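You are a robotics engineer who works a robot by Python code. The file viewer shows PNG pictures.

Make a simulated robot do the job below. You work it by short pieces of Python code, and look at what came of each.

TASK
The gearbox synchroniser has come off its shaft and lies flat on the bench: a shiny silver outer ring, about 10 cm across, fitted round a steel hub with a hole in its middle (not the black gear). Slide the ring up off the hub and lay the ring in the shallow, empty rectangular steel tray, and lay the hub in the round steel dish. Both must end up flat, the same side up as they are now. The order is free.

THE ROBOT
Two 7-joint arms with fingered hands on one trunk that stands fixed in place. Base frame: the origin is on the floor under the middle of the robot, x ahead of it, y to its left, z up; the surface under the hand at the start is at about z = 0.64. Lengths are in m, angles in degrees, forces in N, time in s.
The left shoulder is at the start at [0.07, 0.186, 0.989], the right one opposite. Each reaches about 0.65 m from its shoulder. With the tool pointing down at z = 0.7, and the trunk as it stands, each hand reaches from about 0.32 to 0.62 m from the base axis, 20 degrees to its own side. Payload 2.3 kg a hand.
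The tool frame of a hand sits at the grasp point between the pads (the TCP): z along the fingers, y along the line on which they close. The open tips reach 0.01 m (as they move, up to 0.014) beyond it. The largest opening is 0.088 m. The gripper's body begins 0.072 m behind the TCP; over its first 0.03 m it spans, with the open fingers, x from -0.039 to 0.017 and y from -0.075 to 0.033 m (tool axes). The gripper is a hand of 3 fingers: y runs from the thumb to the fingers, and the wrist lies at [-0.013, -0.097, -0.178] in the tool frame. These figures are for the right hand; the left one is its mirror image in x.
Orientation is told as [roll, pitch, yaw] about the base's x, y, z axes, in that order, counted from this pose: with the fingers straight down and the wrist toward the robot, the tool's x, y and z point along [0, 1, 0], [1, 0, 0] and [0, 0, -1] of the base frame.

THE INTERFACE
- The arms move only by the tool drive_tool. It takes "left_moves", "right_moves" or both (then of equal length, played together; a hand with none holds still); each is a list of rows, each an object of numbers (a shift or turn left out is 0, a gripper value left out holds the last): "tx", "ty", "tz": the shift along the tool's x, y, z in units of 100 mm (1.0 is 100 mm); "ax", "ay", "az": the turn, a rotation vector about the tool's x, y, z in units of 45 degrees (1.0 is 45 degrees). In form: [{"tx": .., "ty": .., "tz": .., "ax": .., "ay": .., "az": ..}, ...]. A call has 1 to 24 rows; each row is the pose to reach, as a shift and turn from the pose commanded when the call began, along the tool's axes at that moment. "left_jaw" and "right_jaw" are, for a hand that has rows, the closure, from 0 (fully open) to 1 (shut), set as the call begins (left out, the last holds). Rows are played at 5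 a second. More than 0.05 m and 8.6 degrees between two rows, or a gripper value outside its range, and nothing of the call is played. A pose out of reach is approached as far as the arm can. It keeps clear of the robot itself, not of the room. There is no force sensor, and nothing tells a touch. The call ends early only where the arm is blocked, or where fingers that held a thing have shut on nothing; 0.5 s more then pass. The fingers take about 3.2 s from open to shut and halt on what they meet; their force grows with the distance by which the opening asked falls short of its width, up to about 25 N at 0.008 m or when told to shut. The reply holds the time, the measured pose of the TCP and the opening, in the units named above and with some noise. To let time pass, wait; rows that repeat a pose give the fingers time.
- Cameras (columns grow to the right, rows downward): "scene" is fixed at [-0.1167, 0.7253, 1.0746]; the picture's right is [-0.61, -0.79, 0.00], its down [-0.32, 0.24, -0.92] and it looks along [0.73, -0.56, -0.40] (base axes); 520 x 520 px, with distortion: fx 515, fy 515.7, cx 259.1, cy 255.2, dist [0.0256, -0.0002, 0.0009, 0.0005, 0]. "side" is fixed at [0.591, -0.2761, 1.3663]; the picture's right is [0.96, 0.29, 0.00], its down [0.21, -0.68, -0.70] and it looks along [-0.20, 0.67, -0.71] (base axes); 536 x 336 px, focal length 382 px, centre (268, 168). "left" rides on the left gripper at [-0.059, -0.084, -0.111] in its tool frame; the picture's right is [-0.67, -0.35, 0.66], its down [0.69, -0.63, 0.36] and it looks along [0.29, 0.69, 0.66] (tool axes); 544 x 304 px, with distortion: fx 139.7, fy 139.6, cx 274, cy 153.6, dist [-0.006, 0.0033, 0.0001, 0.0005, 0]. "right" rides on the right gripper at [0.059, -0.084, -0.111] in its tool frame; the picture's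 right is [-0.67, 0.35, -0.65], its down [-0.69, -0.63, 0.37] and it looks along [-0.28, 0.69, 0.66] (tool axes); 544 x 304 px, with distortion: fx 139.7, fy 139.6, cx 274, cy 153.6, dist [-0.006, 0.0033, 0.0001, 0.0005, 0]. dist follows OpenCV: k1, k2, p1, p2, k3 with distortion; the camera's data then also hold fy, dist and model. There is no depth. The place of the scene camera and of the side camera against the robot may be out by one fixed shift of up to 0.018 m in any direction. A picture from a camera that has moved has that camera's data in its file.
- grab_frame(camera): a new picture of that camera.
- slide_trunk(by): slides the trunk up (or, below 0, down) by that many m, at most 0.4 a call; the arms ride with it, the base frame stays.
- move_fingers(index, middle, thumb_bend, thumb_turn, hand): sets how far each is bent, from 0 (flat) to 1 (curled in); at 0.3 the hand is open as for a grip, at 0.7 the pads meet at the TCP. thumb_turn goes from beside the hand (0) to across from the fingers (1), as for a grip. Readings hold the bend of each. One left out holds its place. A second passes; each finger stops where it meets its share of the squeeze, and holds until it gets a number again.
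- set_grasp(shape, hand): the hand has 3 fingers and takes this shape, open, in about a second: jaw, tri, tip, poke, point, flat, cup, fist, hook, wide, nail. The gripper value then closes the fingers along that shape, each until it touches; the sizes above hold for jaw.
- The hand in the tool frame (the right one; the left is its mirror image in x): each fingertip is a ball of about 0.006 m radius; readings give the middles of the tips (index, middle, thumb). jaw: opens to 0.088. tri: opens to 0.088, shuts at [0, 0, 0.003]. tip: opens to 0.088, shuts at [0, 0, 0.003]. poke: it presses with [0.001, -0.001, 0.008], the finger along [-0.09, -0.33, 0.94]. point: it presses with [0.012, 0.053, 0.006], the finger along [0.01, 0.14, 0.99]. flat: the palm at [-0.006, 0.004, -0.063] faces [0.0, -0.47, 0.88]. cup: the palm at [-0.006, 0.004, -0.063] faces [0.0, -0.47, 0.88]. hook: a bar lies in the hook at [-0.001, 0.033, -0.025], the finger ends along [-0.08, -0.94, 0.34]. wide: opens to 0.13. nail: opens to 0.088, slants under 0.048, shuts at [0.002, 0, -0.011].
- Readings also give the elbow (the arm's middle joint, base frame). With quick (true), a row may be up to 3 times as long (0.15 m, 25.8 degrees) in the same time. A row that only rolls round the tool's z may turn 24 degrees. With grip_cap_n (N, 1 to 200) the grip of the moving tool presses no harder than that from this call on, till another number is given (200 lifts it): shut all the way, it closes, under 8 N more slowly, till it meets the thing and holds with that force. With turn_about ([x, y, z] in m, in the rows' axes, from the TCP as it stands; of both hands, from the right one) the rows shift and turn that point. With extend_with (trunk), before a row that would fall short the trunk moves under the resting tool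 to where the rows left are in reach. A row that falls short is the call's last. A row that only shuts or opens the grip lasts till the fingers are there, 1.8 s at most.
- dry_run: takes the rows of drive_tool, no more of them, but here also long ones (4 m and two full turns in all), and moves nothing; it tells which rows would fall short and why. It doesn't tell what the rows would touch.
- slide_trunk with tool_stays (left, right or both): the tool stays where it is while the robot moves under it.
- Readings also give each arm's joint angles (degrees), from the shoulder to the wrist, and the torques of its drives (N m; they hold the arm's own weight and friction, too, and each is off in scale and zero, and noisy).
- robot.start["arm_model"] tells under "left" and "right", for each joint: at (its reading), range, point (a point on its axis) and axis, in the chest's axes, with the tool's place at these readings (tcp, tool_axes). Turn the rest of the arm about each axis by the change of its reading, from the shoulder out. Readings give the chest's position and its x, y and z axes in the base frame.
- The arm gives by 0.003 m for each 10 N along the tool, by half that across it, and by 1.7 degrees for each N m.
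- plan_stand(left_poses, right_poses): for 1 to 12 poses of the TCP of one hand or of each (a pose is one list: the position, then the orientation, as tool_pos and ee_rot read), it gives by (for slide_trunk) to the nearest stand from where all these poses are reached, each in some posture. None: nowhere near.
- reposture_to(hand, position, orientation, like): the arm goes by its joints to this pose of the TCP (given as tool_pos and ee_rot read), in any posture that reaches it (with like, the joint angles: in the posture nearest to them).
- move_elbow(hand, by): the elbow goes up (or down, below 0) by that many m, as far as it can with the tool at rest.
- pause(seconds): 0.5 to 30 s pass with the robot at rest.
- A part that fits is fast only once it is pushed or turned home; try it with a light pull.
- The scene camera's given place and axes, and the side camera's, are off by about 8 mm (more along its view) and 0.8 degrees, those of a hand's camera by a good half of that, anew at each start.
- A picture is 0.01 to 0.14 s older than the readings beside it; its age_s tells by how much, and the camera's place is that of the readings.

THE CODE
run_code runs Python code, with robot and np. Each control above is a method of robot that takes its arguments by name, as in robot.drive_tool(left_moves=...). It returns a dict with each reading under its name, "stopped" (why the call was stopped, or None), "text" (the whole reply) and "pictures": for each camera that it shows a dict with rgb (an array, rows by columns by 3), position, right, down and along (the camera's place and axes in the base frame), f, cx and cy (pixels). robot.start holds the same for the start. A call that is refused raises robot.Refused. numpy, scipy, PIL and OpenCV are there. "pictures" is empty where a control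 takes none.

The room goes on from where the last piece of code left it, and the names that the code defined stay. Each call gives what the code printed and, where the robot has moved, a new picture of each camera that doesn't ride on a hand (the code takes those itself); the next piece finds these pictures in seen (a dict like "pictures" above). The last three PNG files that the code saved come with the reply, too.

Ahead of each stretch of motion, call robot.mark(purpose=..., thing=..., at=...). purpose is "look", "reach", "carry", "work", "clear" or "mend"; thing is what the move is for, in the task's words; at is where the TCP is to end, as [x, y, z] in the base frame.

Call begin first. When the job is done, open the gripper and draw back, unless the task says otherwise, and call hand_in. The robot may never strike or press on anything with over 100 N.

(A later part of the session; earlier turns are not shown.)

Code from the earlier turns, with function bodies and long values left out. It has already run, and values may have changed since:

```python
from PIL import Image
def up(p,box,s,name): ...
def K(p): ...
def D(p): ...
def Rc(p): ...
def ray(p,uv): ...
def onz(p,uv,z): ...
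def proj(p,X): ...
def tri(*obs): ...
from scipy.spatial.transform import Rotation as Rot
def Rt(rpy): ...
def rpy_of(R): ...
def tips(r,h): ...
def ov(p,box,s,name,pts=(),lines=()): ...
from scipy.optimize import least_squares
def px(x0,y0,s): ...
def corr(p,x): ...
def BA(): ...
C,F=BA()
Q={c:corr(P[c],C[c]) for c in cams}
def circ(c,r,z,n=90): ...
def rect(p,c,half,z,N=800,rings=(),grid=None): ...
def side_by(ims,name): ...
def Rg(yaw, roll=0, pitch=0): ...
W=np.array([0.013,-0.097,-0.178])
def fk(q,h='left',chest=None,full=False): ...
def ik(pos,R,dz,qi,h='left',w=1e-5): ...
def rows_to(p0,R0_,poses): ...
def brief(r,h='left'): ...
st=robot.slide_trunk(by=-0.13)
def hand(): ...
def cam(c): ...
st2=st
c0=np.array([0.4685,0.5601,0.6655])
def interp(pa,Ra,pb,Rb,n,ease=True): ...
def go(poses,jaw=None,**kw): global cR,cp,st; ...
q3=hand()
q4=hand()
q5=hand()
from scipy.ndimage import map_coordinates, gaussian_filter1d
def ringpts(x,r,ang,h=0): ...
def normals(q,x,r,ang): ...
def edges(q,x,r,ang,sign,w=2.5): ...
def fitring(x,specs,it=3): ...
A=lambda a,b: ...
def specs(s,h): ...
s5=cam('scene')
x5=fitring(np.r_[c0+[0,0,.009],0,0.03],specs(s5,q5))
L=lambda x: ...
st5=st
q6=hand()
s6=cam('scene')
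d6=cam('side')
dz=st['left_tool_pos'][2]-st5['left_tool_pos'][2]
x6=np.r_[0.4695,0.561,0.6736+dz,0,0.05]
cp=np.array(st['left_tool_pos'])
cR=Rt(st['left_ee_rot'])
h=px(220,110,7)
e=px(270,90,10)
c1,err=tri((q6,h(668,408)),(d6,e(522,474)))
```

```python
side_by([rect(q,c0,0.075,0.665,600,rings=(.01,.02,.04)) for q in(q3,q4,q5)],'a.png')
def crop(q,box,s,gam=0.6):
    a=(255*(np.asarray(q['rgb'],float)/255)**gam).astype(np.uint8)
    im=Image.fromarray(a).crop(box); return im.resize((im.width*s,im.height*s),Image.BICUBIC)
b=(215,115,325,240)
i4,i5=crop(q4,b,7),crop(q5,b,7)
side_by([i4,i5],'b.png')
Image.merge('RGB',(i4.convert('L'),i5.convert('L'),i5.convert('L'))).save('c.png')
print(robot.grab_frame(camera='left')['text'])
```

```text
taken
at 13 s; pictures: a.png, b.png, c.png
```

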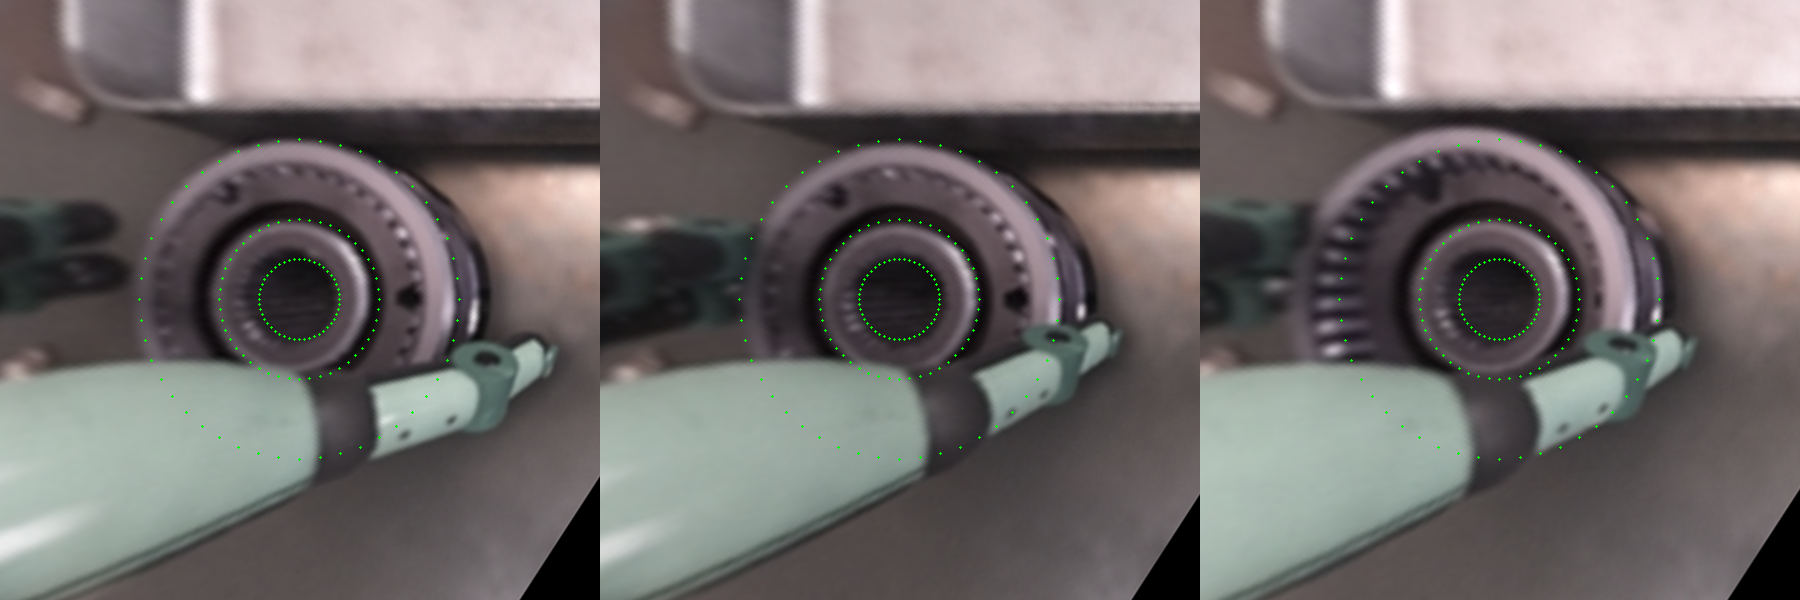

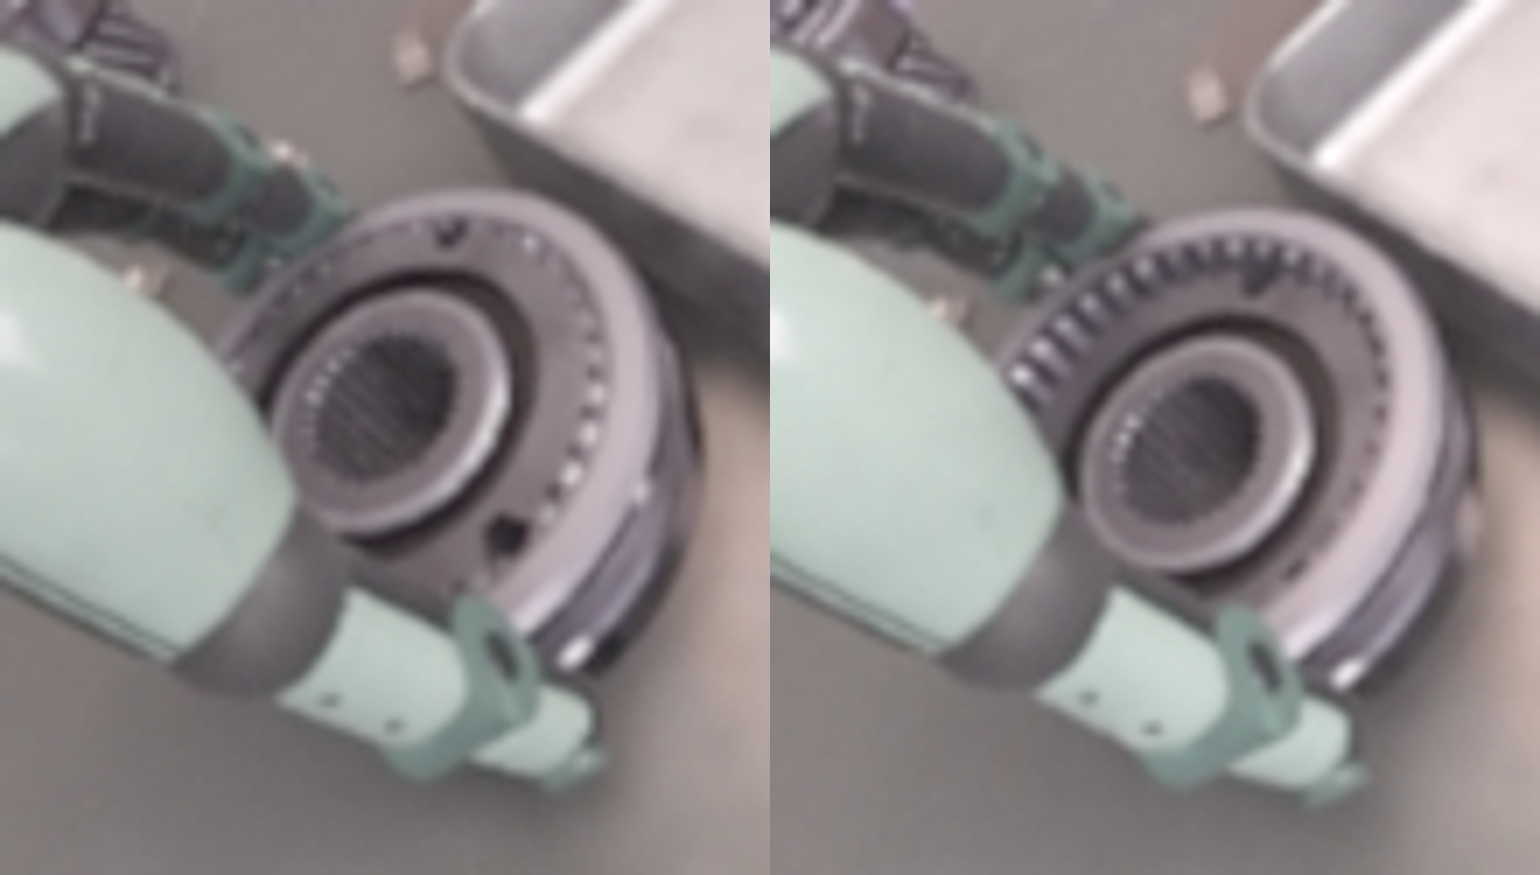

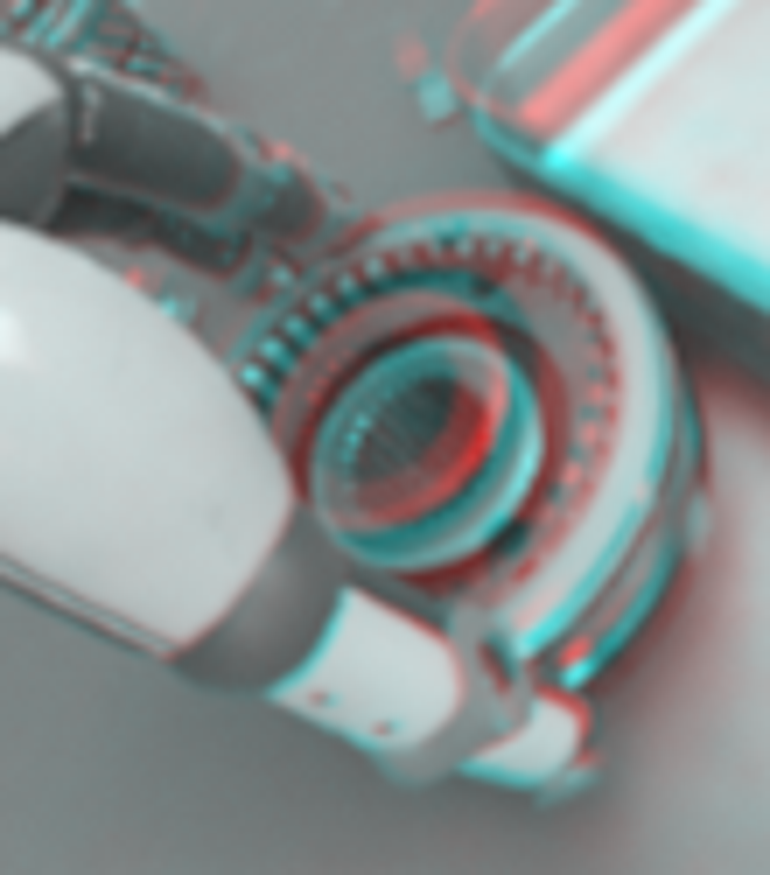

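```python
c1=np.array([0.5093,0.5520])
def yh(yaw): return np.array([np.cos(np.radians(yaw)),np.sin(np.radians(yaw)),0])
mid=np.array([0.002,0.058,-0.0025])   # between the two fingertips, at jaw 0.19
def rakepose(c,yaw,roll,pitch,gap=0,z=0.657):
    R=Rg(yaw,roll,pitch); return (np.r_[c[:2],z]+(0.0452+gap)*yh(yaw)-R@mid,R)
rk=[];c=np.r_[c1,0];N=14
for i in range(1,N+1):
    t=i/N; yaw=72-22*t; c=c-yh(yaw+11/N)*0.098/N
    rk.append(rakepose(c,yaw,28*(1-t)**0.9,2.5+2*t,z=0.657+0.005*t))
c2p=c.copy(); print(c2p)
down=rakepose(c1,72,28,2.5,gap=0.007); over=(down[0]+[0,0,0.04],down[1])
tp=np.array(st2['left_fingertips']); tp=np.array([[-0.0047,0.0578,-0.0034],[0.0084,0.0581,-0.0017],[0,-0.0582,-0.0029]])
shl=np.array([0.0705,0.1875,0.858])
for p,R in [over,down]+rk[::2]+[rk[-1]]: print(p,round(np.linalg.norm(p+R@W-shl),4),(p+tp@R.T).round(3).tolist())
print(robot.dry_run(left_moves=rows_to(cp,cR,[over,down]+rk))['text'])
for yaw,pitch in [(27,0),(27,3),(27,4.5),(35,4.5),(27,6),(35,7)]:
    p=np.array([0.593,0.357,0.662]);R=Rg(yaw,0,pitch)
    print(yaw,pitch,round(np.linalg.norm(p+R@W-shl),4),robot.dry_run(left_moves=rows_to(cp,cR,[over,down,rk[6],rk[-1],(rk[-1][0]+[0,0,.05],rk[-1][1]),(p+[0,0,.045],R),(p,R)]))['text'][:400])
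```

```text
[0.4621 0.4668 0.    ]
[0.5115 0.5454 0.6935] 0.4304 [[0.531, 0.6, 0.701], [0.52, 0.603, 0.693], [0.493, 0.49, 0.694]]
[0.5115 0.5454 0.6535] 0.4338 [[0.531, 0.6, 0.661], [0.52, 0.603, 0.653], [0.493, 0.49, 0.654]]
[0.5067 0.5321 0.6536] 0.4239 [[0.527, 0.586, 0.661], [0.517, 0.59, 0.654], [0.487, 0.477, 0.654]]
[0.5008 0.5192 0.6538] 0.4157 [[0.525, 0.572, 0.661], [0.514, 0.576, 0.655], [0.478, 0.465, 0.654]]
[0.4941 0.5066 0.654 ] 0.407 [[0.521, 0.557, 0.662], [0.511, 0.563, 0.656], [0.469, 0.454, 0.654]]
[0.4868 0.4945 0.6542] 0.3978 [[0.517, 0.543, 0.662], [0.507, 0.55, 0.657], [0.459, 0.443, 0.654]]
[0.4787 0.4828 0.6544] 0.388 [[0.512, 0.53, 0.662], [0.502, 0.537, 0.658], [0.448, 0.433, 0.653]]
[0.47   0.4716 0.6546] 0.3775 [[0.506, 0.516, 0.663], [0.496, 0.524, 0.659], [0.436, 0.424, 0.653]]
[0.4606 0.461  0.6548] 0.3666 [[0.5, 0.503, 0.663], [0.49, 0.512, 0.661], [0.424, 0.415, 0.653]]
[0.4556 0.456  0.655 ] 0.3612 [[0.496, 0.497, 0.663], [0.486, 0.506, 0.661], [0.418, 0.411, 0.653]]
every row is in reach
left fingertips at the last pose, as now bent (base frame): [[0.465, 0.458, 0.651], [0.456, 0.468, 0.651], [0.45, 0.447, 0.651]]
27 0 0.4518 left hand would fall short: row 6, 7 (row 6: the arm is stretched; short by 0.014 m and 2.0 degrees; no clear posture reaches the last pose from here; it does with the tool turned by [14.0, -27.0, 0.0] degrees about the base axes; with extend_with the robot looks for a place from which the rows are in reach)
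left fingertips at the last pose, as now bent (base frame): [[0.603, 0.355, 0.658], [0.598
27 3 0.443 every row is in reach
left fingertips at the last pose, as now bent (base frame): [[0.603, 0.355, 0.659], [0.599, 0.368, 0.659], [0.585, 0.351, 0.659]]
27 4.5 0.4388 every row is in reach
left fingertips at the last pose, as now bent (base frame): [[0.603, 0.355, 0.659], [0.599, 0.368, 0.659], [0.585, 0.351, 0.658]]
35 4.5 0.4409 every row is in reach
left fingertips at the last pose, as now bent (base frame): [[0.603, 0.356, 0.659], [0.597, 0.369, 0.659], [0.586, 0.35, 0.658]]
27 6 0.4346 every row is in reach
left fingertips at the last pose, as now bent (base frame): [[0.603, 0.355, 0.659], [0.599, 0.368, 0.659], [0.585, 0.351, 0.658]]
35 7 0.4344 every row is in reach
left fingertips at the last pose, as now bent (base frame): [[0.603, 0.356, 0.659], [0.597, 0.369, 0.659], [0.586, 0.35, 0.658]]
at 13 s; pictures: scene, side
```

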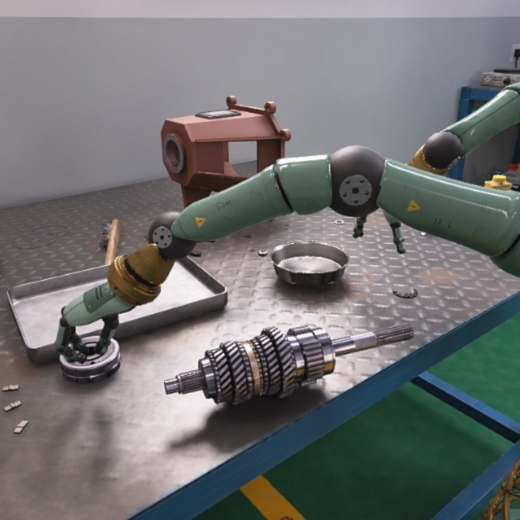

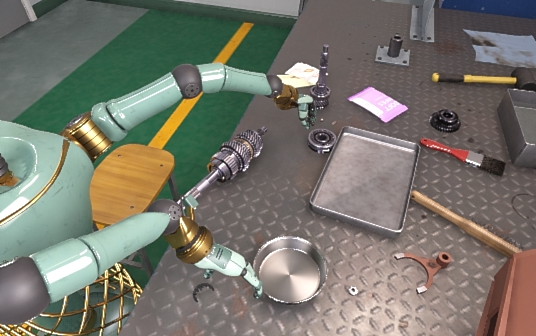

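```python
rk=[];c=np.r_[c1,0];N=14
for i in range(1,N+1):
    t=i/N; yaw=72-20*t; c=c-yh(yaw+10/N)*0.090/N
    rk.append(rakepose(c,yaw,28*(1-t)**0.9,2.5+1*t,z=0.6565+0.002*t))
c2p=c.copy(); print(c2p)
robot.mark(purpose='mend',thing='gearbox synchroniser',at=[float(v) for v in rk[-1][0]])
go(interp(cp,cR,over[0],over[1],12),jaw=0.19)
q7=hand(); ov(q7,(220,110,420,290),6,'a.png',tips(st,'left'),[circ(c1,0.04,0.665)])
ov(cam('scene'),(10,260,170,400),7,'b.png',tips(st,'left'),[circ(c1,0.04,0.665)])
```

```text
[0.4673 0.4729 0.    ]
stopped None clock 15.6
  tool_pos [0.5142, 0.5452, 0.6928]
  ee_rot [-28.1, -2.3, 73.3]
  gripper_width 0.1046
  bend [0.25, 0.24, 0.0, 1.0]
  fingertips [[-0.0045, 0.0581, -0.0037], [0.0086, 0.0589, -0.0016], [-0.0006, -0.0592, -0.0027]]
  joint angles [113.8, 41.5, -9.9, 41.2, -13.5, -19.3, 48.4]
  joint torques [6.25, -1.97, 0.2, -2.46, -0.03, 0.48, 0.03]
  elbow [0.2331, 0.3408, 0.9044]
  chest [0.0048, 0.0035, 0.8597]
  cmd [0.5115 0.5454 0.6935] [-28.0226  -2.2072  73.1743]
[[0.533  0.6    0.7005]
 [0.5232 0.6041 0.6925]
 [0.4965 0.4887 0.6931]]
at 16 s; pictures: scene, side, a.png, b.png
```

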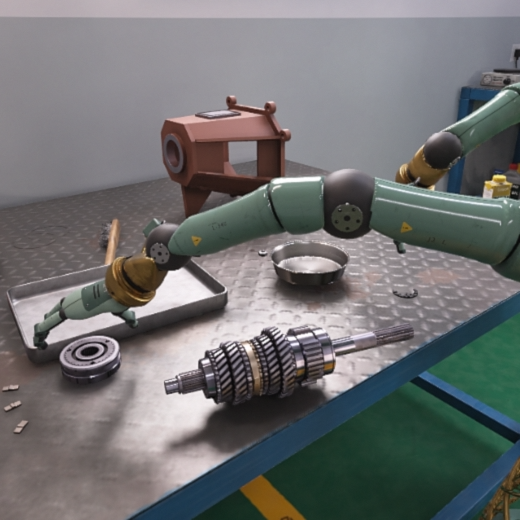

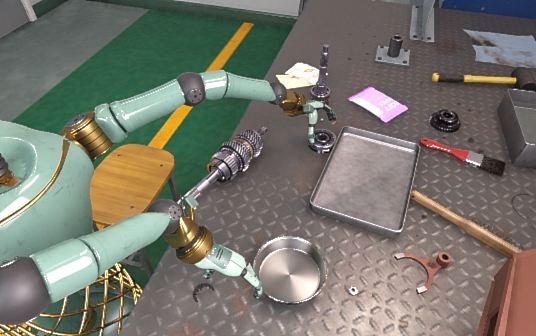

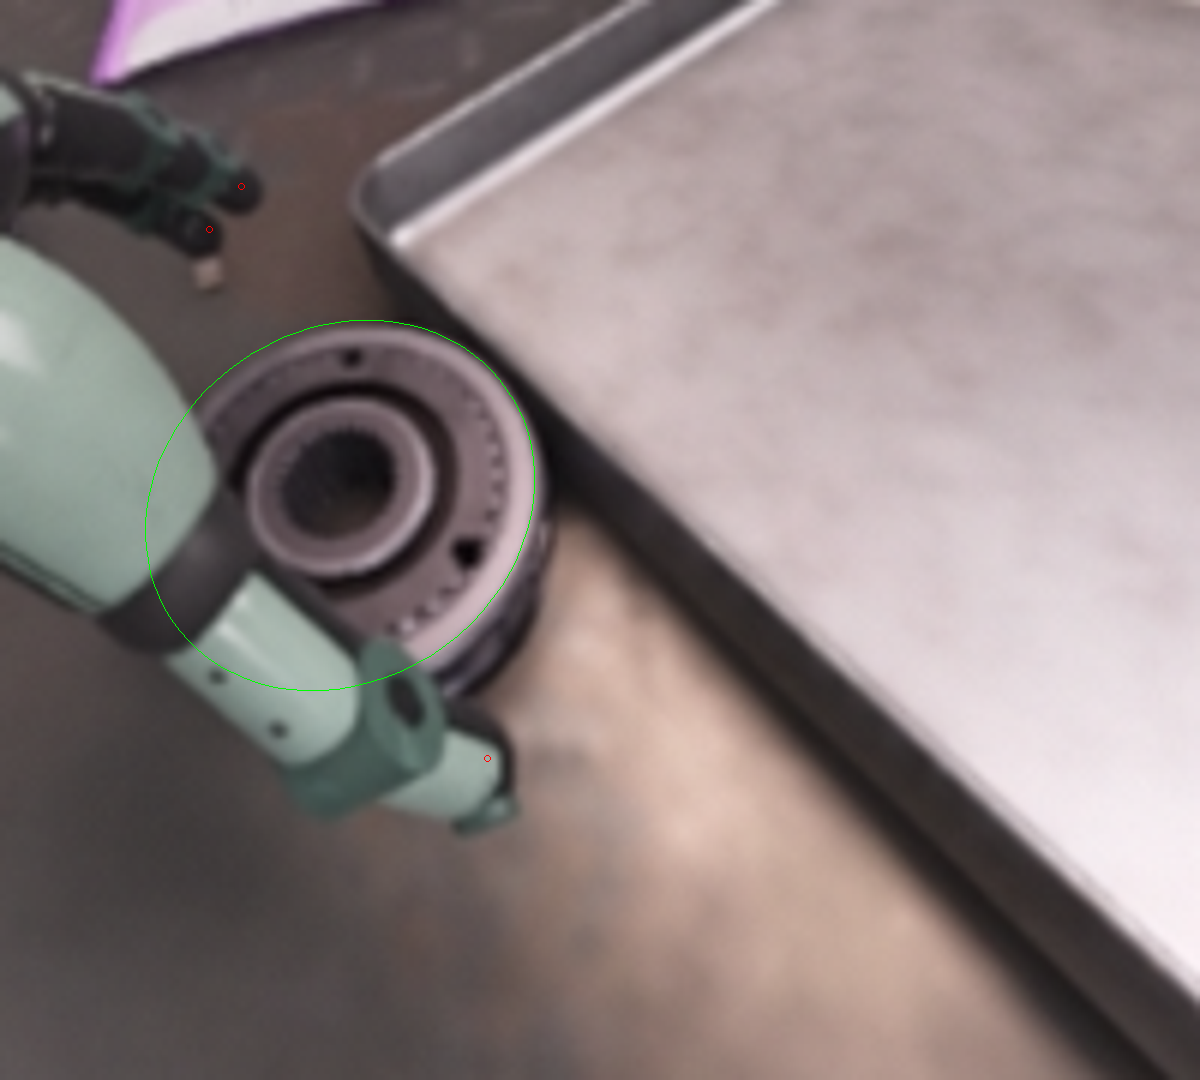

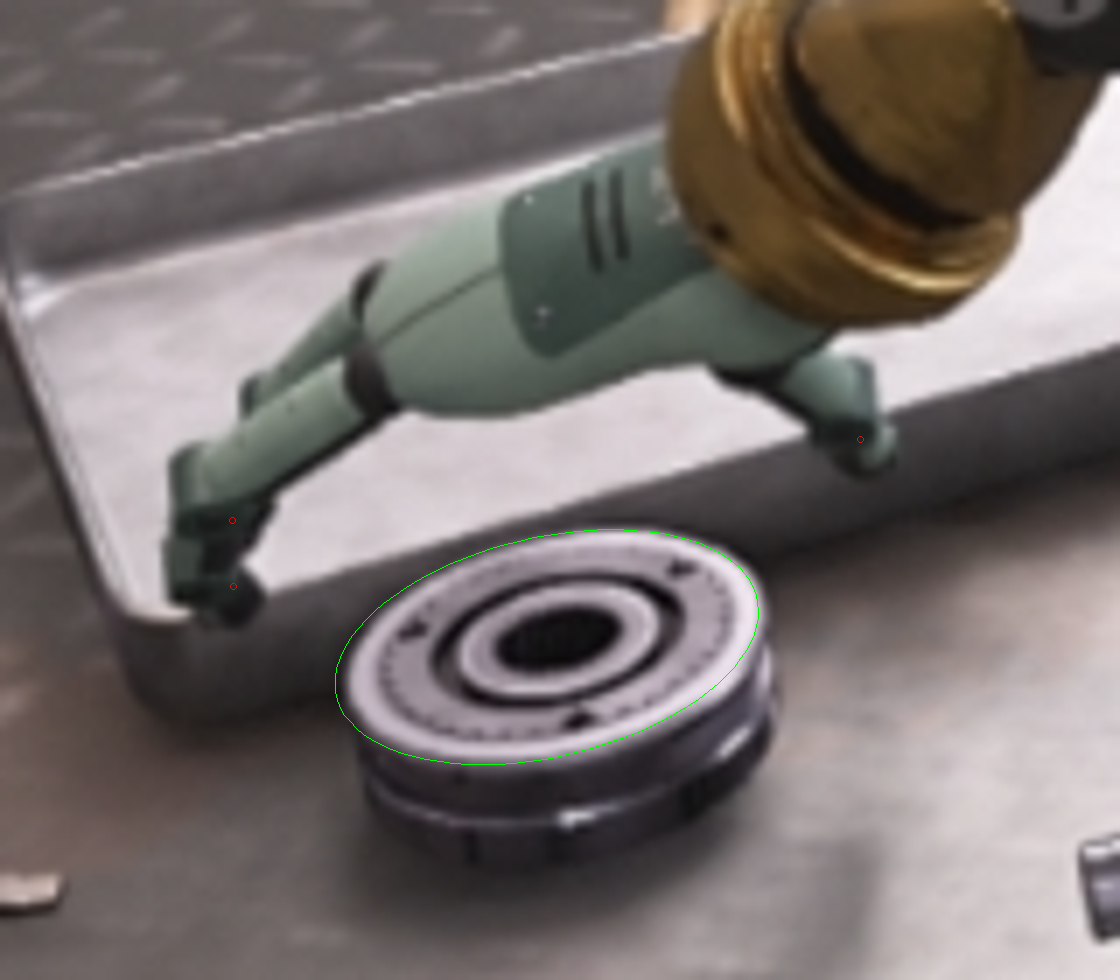

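```python
def camavg(c,n=5):
    ims=[robot.grab_frame(camera=c)['pictures'][c] for i in range(n)]
    p=dict(ims[0]); p['rgb']=np.mean([np.asarray(i['rgb'],float) for i in ims],0)
    for k in('position','right','down','along'): p[k]=np.mean([i[k] for i in ims],0)
    if c=='left': print('pos spread',np.std([i['position'] for i in ims],0))
    return p
raw7={c:camavg(c) for c in('scene','side','left')}; st7=st
def gam(q,g_=0.6):
    q=dict(q); q['rgb']=255*(np.asarray(q['rgb'],float)/255)**g_; return q
ov(gam(corr(raw7['side'],C['side'])),(295,92,350,160),16,'a.png',tips(st,'left'),[circ(c1,0.04,0.665)])
ov(gam(corr(raw7['scene'],C['scene'])),(25,295,145,360),12,'b.png',tips(st,'left'))
ov(gam(corr(raw7['left'],C['left'])),(225,115,325,255),8,'c.png',tips(st,'left'))
print(robot.dry_run(left_moves=[dict(tx=0.0)])['text'], cp+np.array(st['left_fingertips'])@cR.T)
```

```text
pos spread [0. 0. 0.]
every row is in reach
left fingertips at the last pose, as now bent (base frame): [[0.53, 0.598, 0.701], [0.519, 0.602, 0.693], [0.493, 0.487, 0.694]] [[0.5304 0.6001 0.7011]
 [0.5206 0.6042 0.6931]
 [0.4936 0.4889 0.6939]]
at 16 s; pictures: scene, side, a.png, b.png, c.png
```

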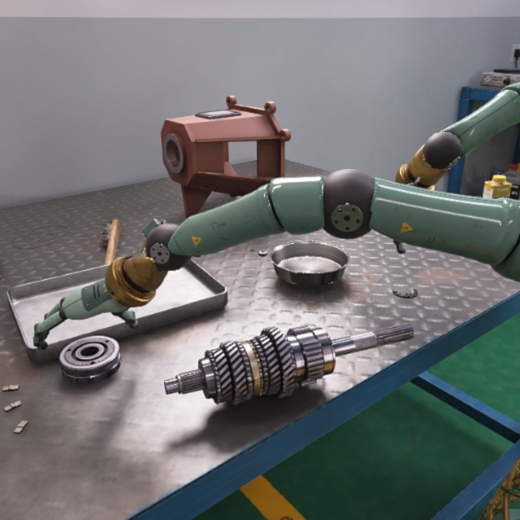

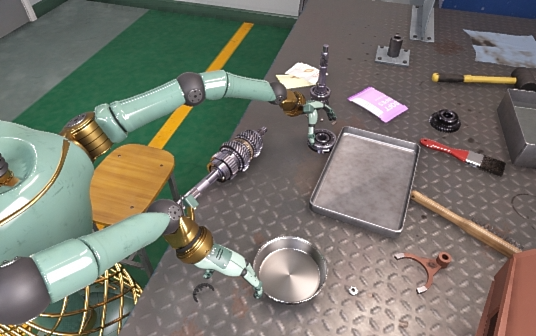

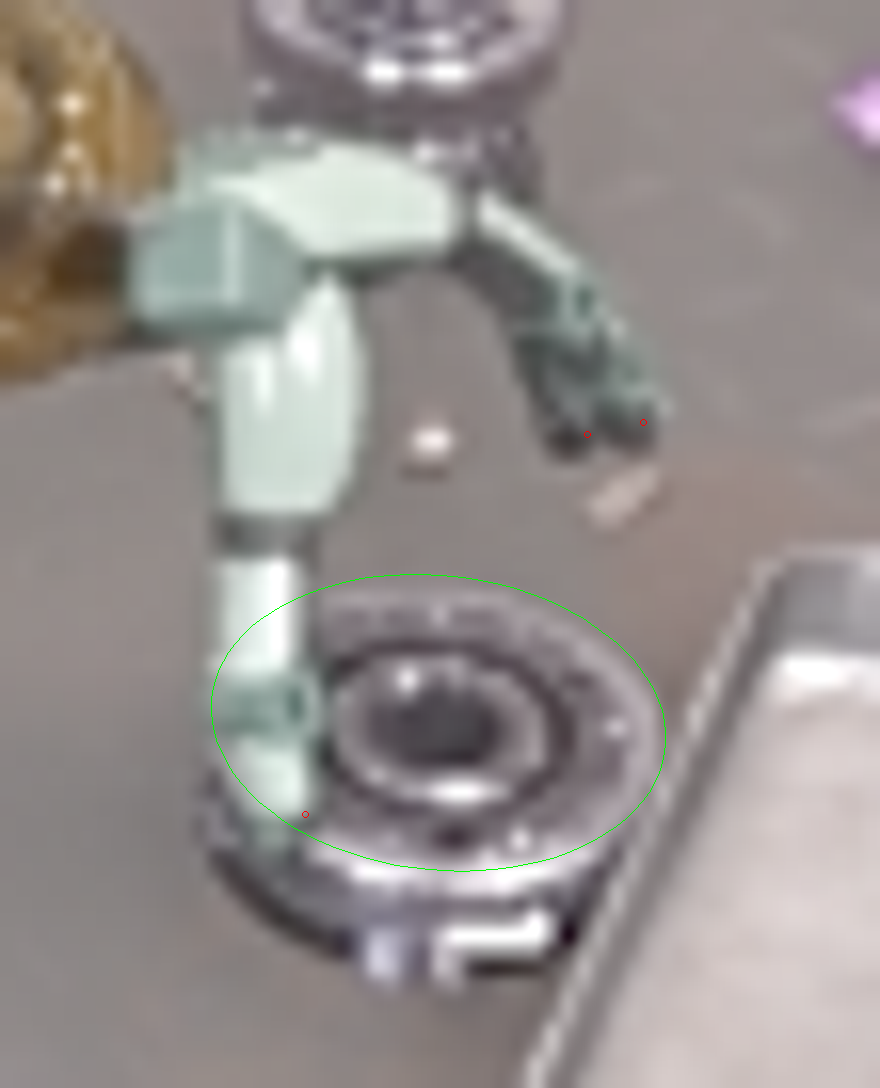

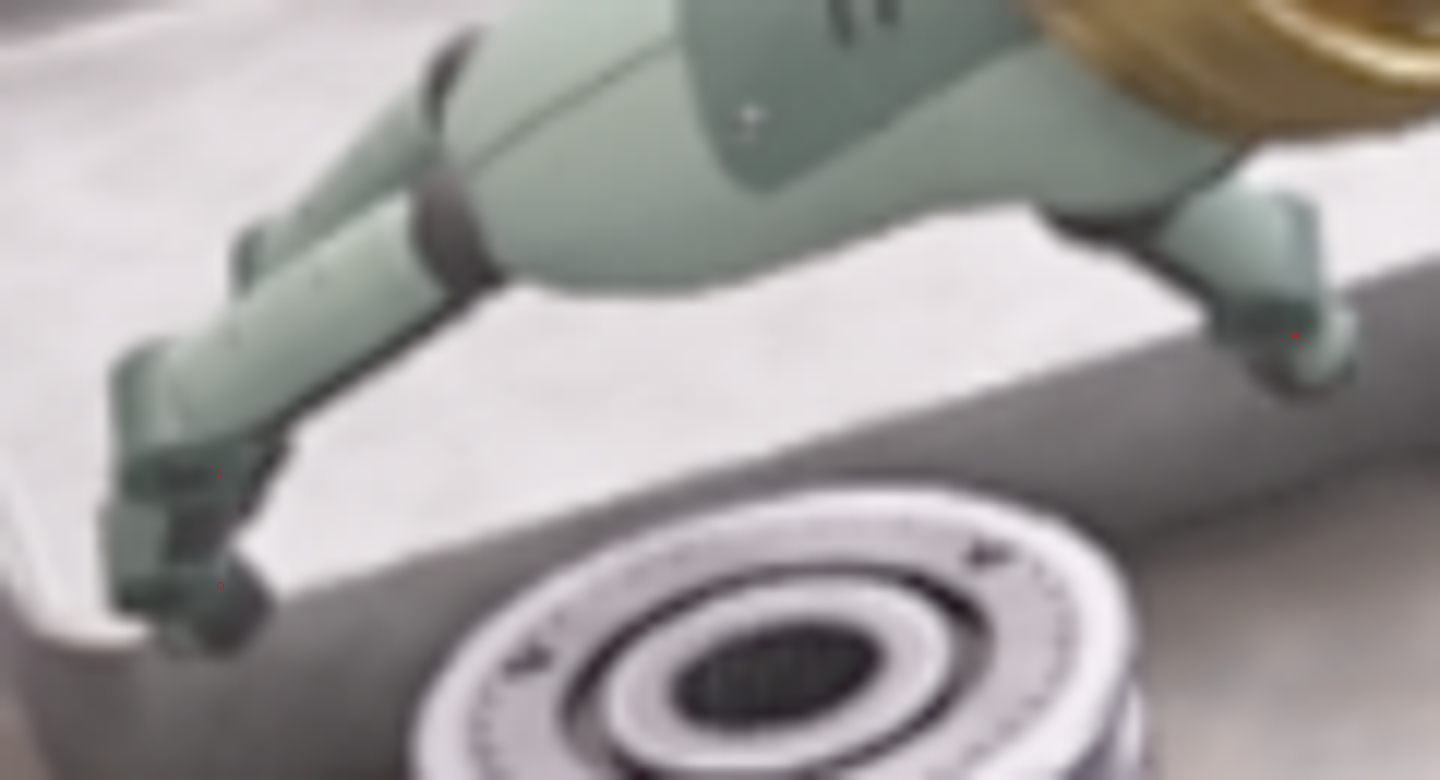

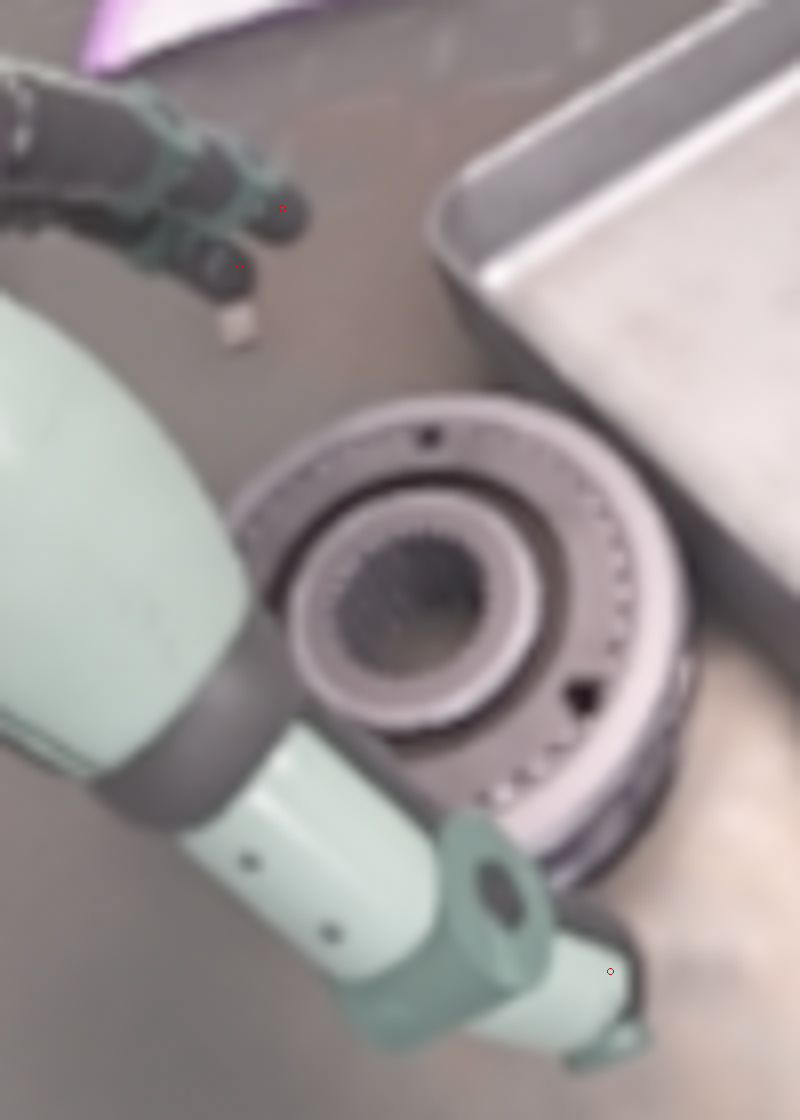

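```python
down=rakepose(c1,72,28,2.5,gap=0.007,z=0.657); touch=rakepose(c1,72,28,2.5,gap=0.002,z=0.6565)
go(interp(cp,cR,down[0],down[1],6)+[touch]+[((touch[0]+rk[0][0])/2,touch[1])]+rk)
raw8={c:camavg(c,3) for c in('scene','side','left')}; st8=st
V={c:corr(raw8[c],C[c]) for c in raw8}
side_by([rect(gam(V[c]),c2p,0.08,0.665,600,rings=(.01,.02,.04)) for c in('left','scene','side')],'a.png')
u=proj(V['scene'],np.r_[c2p[:2],0.67])[0].astype(int); ov(gam(V['scene']),(u[0]-65,u[1]-60,u[0]+65,u[1]+45),9,'b.png',tips(st,'left'))
u=proj(V['side'],np.r_[c2p[:2],0.67])[0].astype(int); ov(gam(V['side']),(u[0]-35,u[1]-35,u[0]+35,u[1]+30),14,'c.png',tips(st,'left'))
```

```text
stopped None clock 20.3
  tool_pos [0.4622, 0.4607, 0.6522]
  ee_rot [-0.1, -3.6, 52.1]
  gripper_width 0.1065
  bend [0.25, 0.24, 0.0, 1.0]
  fingertips [[-0.0045, 0.0581, -0.0037], [0.0086, 0.0589, -0.0016], [-0.0006, -0.0592, -0.0027]]
  joint angles [123.1, 18.3, -28.9, 79.0, -20.2, -6.1, 45.9]
  joint torques [5.19, -1.29, -0.25, -1.77, -0.06, -0.03, -0.02]
  elbow [0.2586, 0.2685, 0.9568]
  chest [0.0055, 0.0028, 0.858]
  cmd [0.4611 0.4618 0.6525] [ 0.  -3.5 52. ]
[[0.5012 0.5035 0.6595]
 [0.4915 0.5123 0.6575]
 [0.4263 0.4136 0.6512]]
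pos spread [0. 0. 0.]
at 20 s; pictures: scene, side, a.png, b.png, c.png
```

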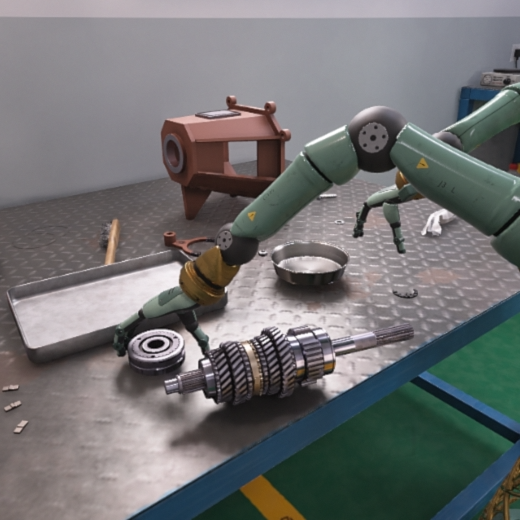

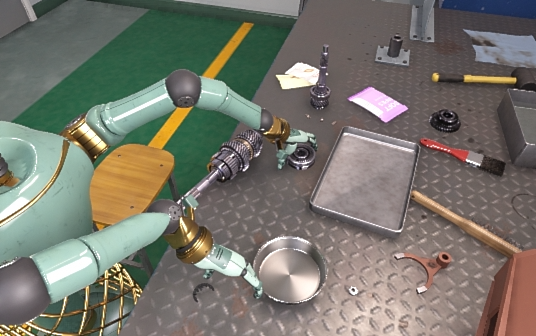

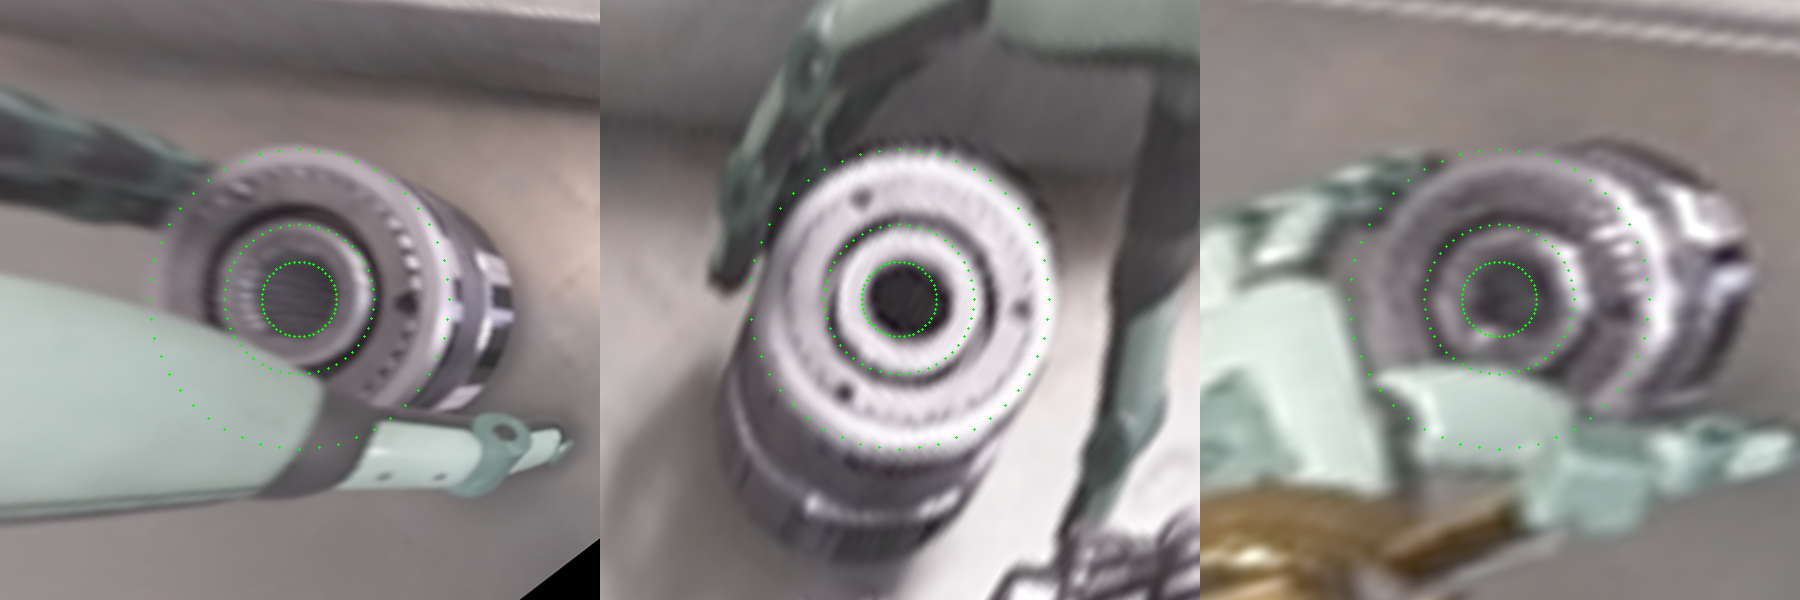

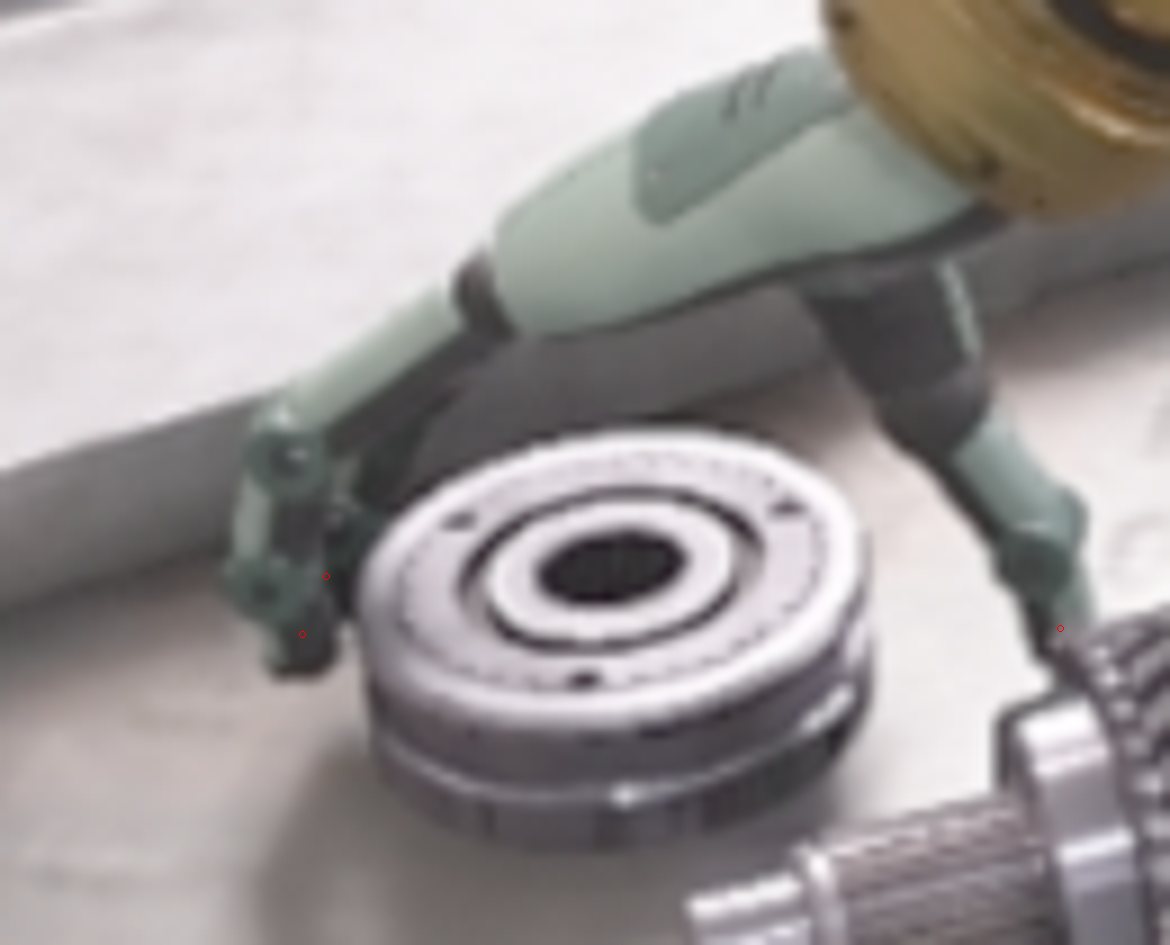

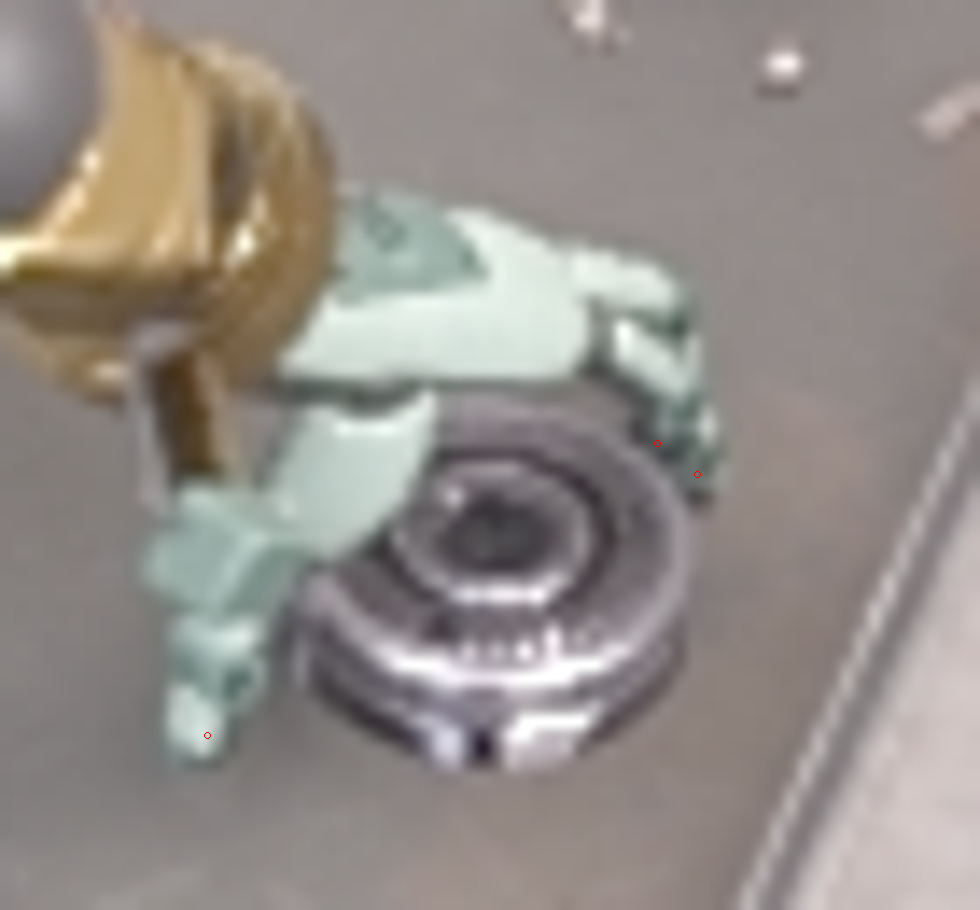

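```python
c2=np.array([0.467,0.4718])
R2=Rg(52,0,3); g2=np.r_[c2,0.656]-R2@np.array([0.0015,0,0])
robot.mark(purpose='reach',thing='silver outer ring',at=[float(v) for v in g2])
go(interp(cp,cR,g2,R2,2,ease=False)+[(g2,R2)]*4,jaw=0.455,grip_cap_n=12)
def look(c,z=0.67,lines=()):
    global V
    V={k:corr(camavg(k,3),C[k]) for k in('scene','side','left')}
    ov(gam(V['left']),(215,110,345,250),7,'a.png',tips(st,'left'),lines)
    u=proj(V['scene'],np.r_[c[:2],z])[0].astype(int); ov(gam(V['scene'],.8),(u[0]-60,u[1]-55,u[0]+60,u[1]+45),9,'b.png',tips(st,'left'),lines)
    u=proj(V['side'],np.r_[c[:2],z])[0].astype(int); ov(gam(V['side'],.8),(u[0]-35,u[1]-35,u[0]+35,u[1]+30),13,'c.png',tips(st,'left'),lines)
    return V
V9=look(c2,lines=[circ(c2,0.04,0.665)]); st9=st
```

```text
stopped None clock 22.0
  tool_pos [0.4689, 0.4699, 0.6564]
  ee_rot [0.0, -3.0, 52.0]
  gripper_width 0.0752
  bend [0.35, 0.38, 0.35, 0.98]
  fingertips [[-0.0056, 0.0449, 0.0024], [0.01, 0.041, 0.0029], [0.0002, -0.0448, 0.0032]]
  joint angles [122.6, 21.8, -26.4, 73.0, -21.1, -10.8, 43.5]
  joint torques [4.51, -1.26, -0.03, -1.46, -0.02, 0.05, 0.0]
  elbow [0.2597, 0.2809, 0.9531]
  chest [0.005, 0.0022, 0.8598]
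  cmd [0.4682 0.4709 0.656 ] [ 0. -3. 52.]
[[0.501  0.5019 0.6564]
 [0.4863 0.5084 0.6556]
 [0.4413 0.4349 0.6509]]
pos spread [0. 0. 0.]
at 22 s; pictures: scene, side, a.png, b.png, c.png
```

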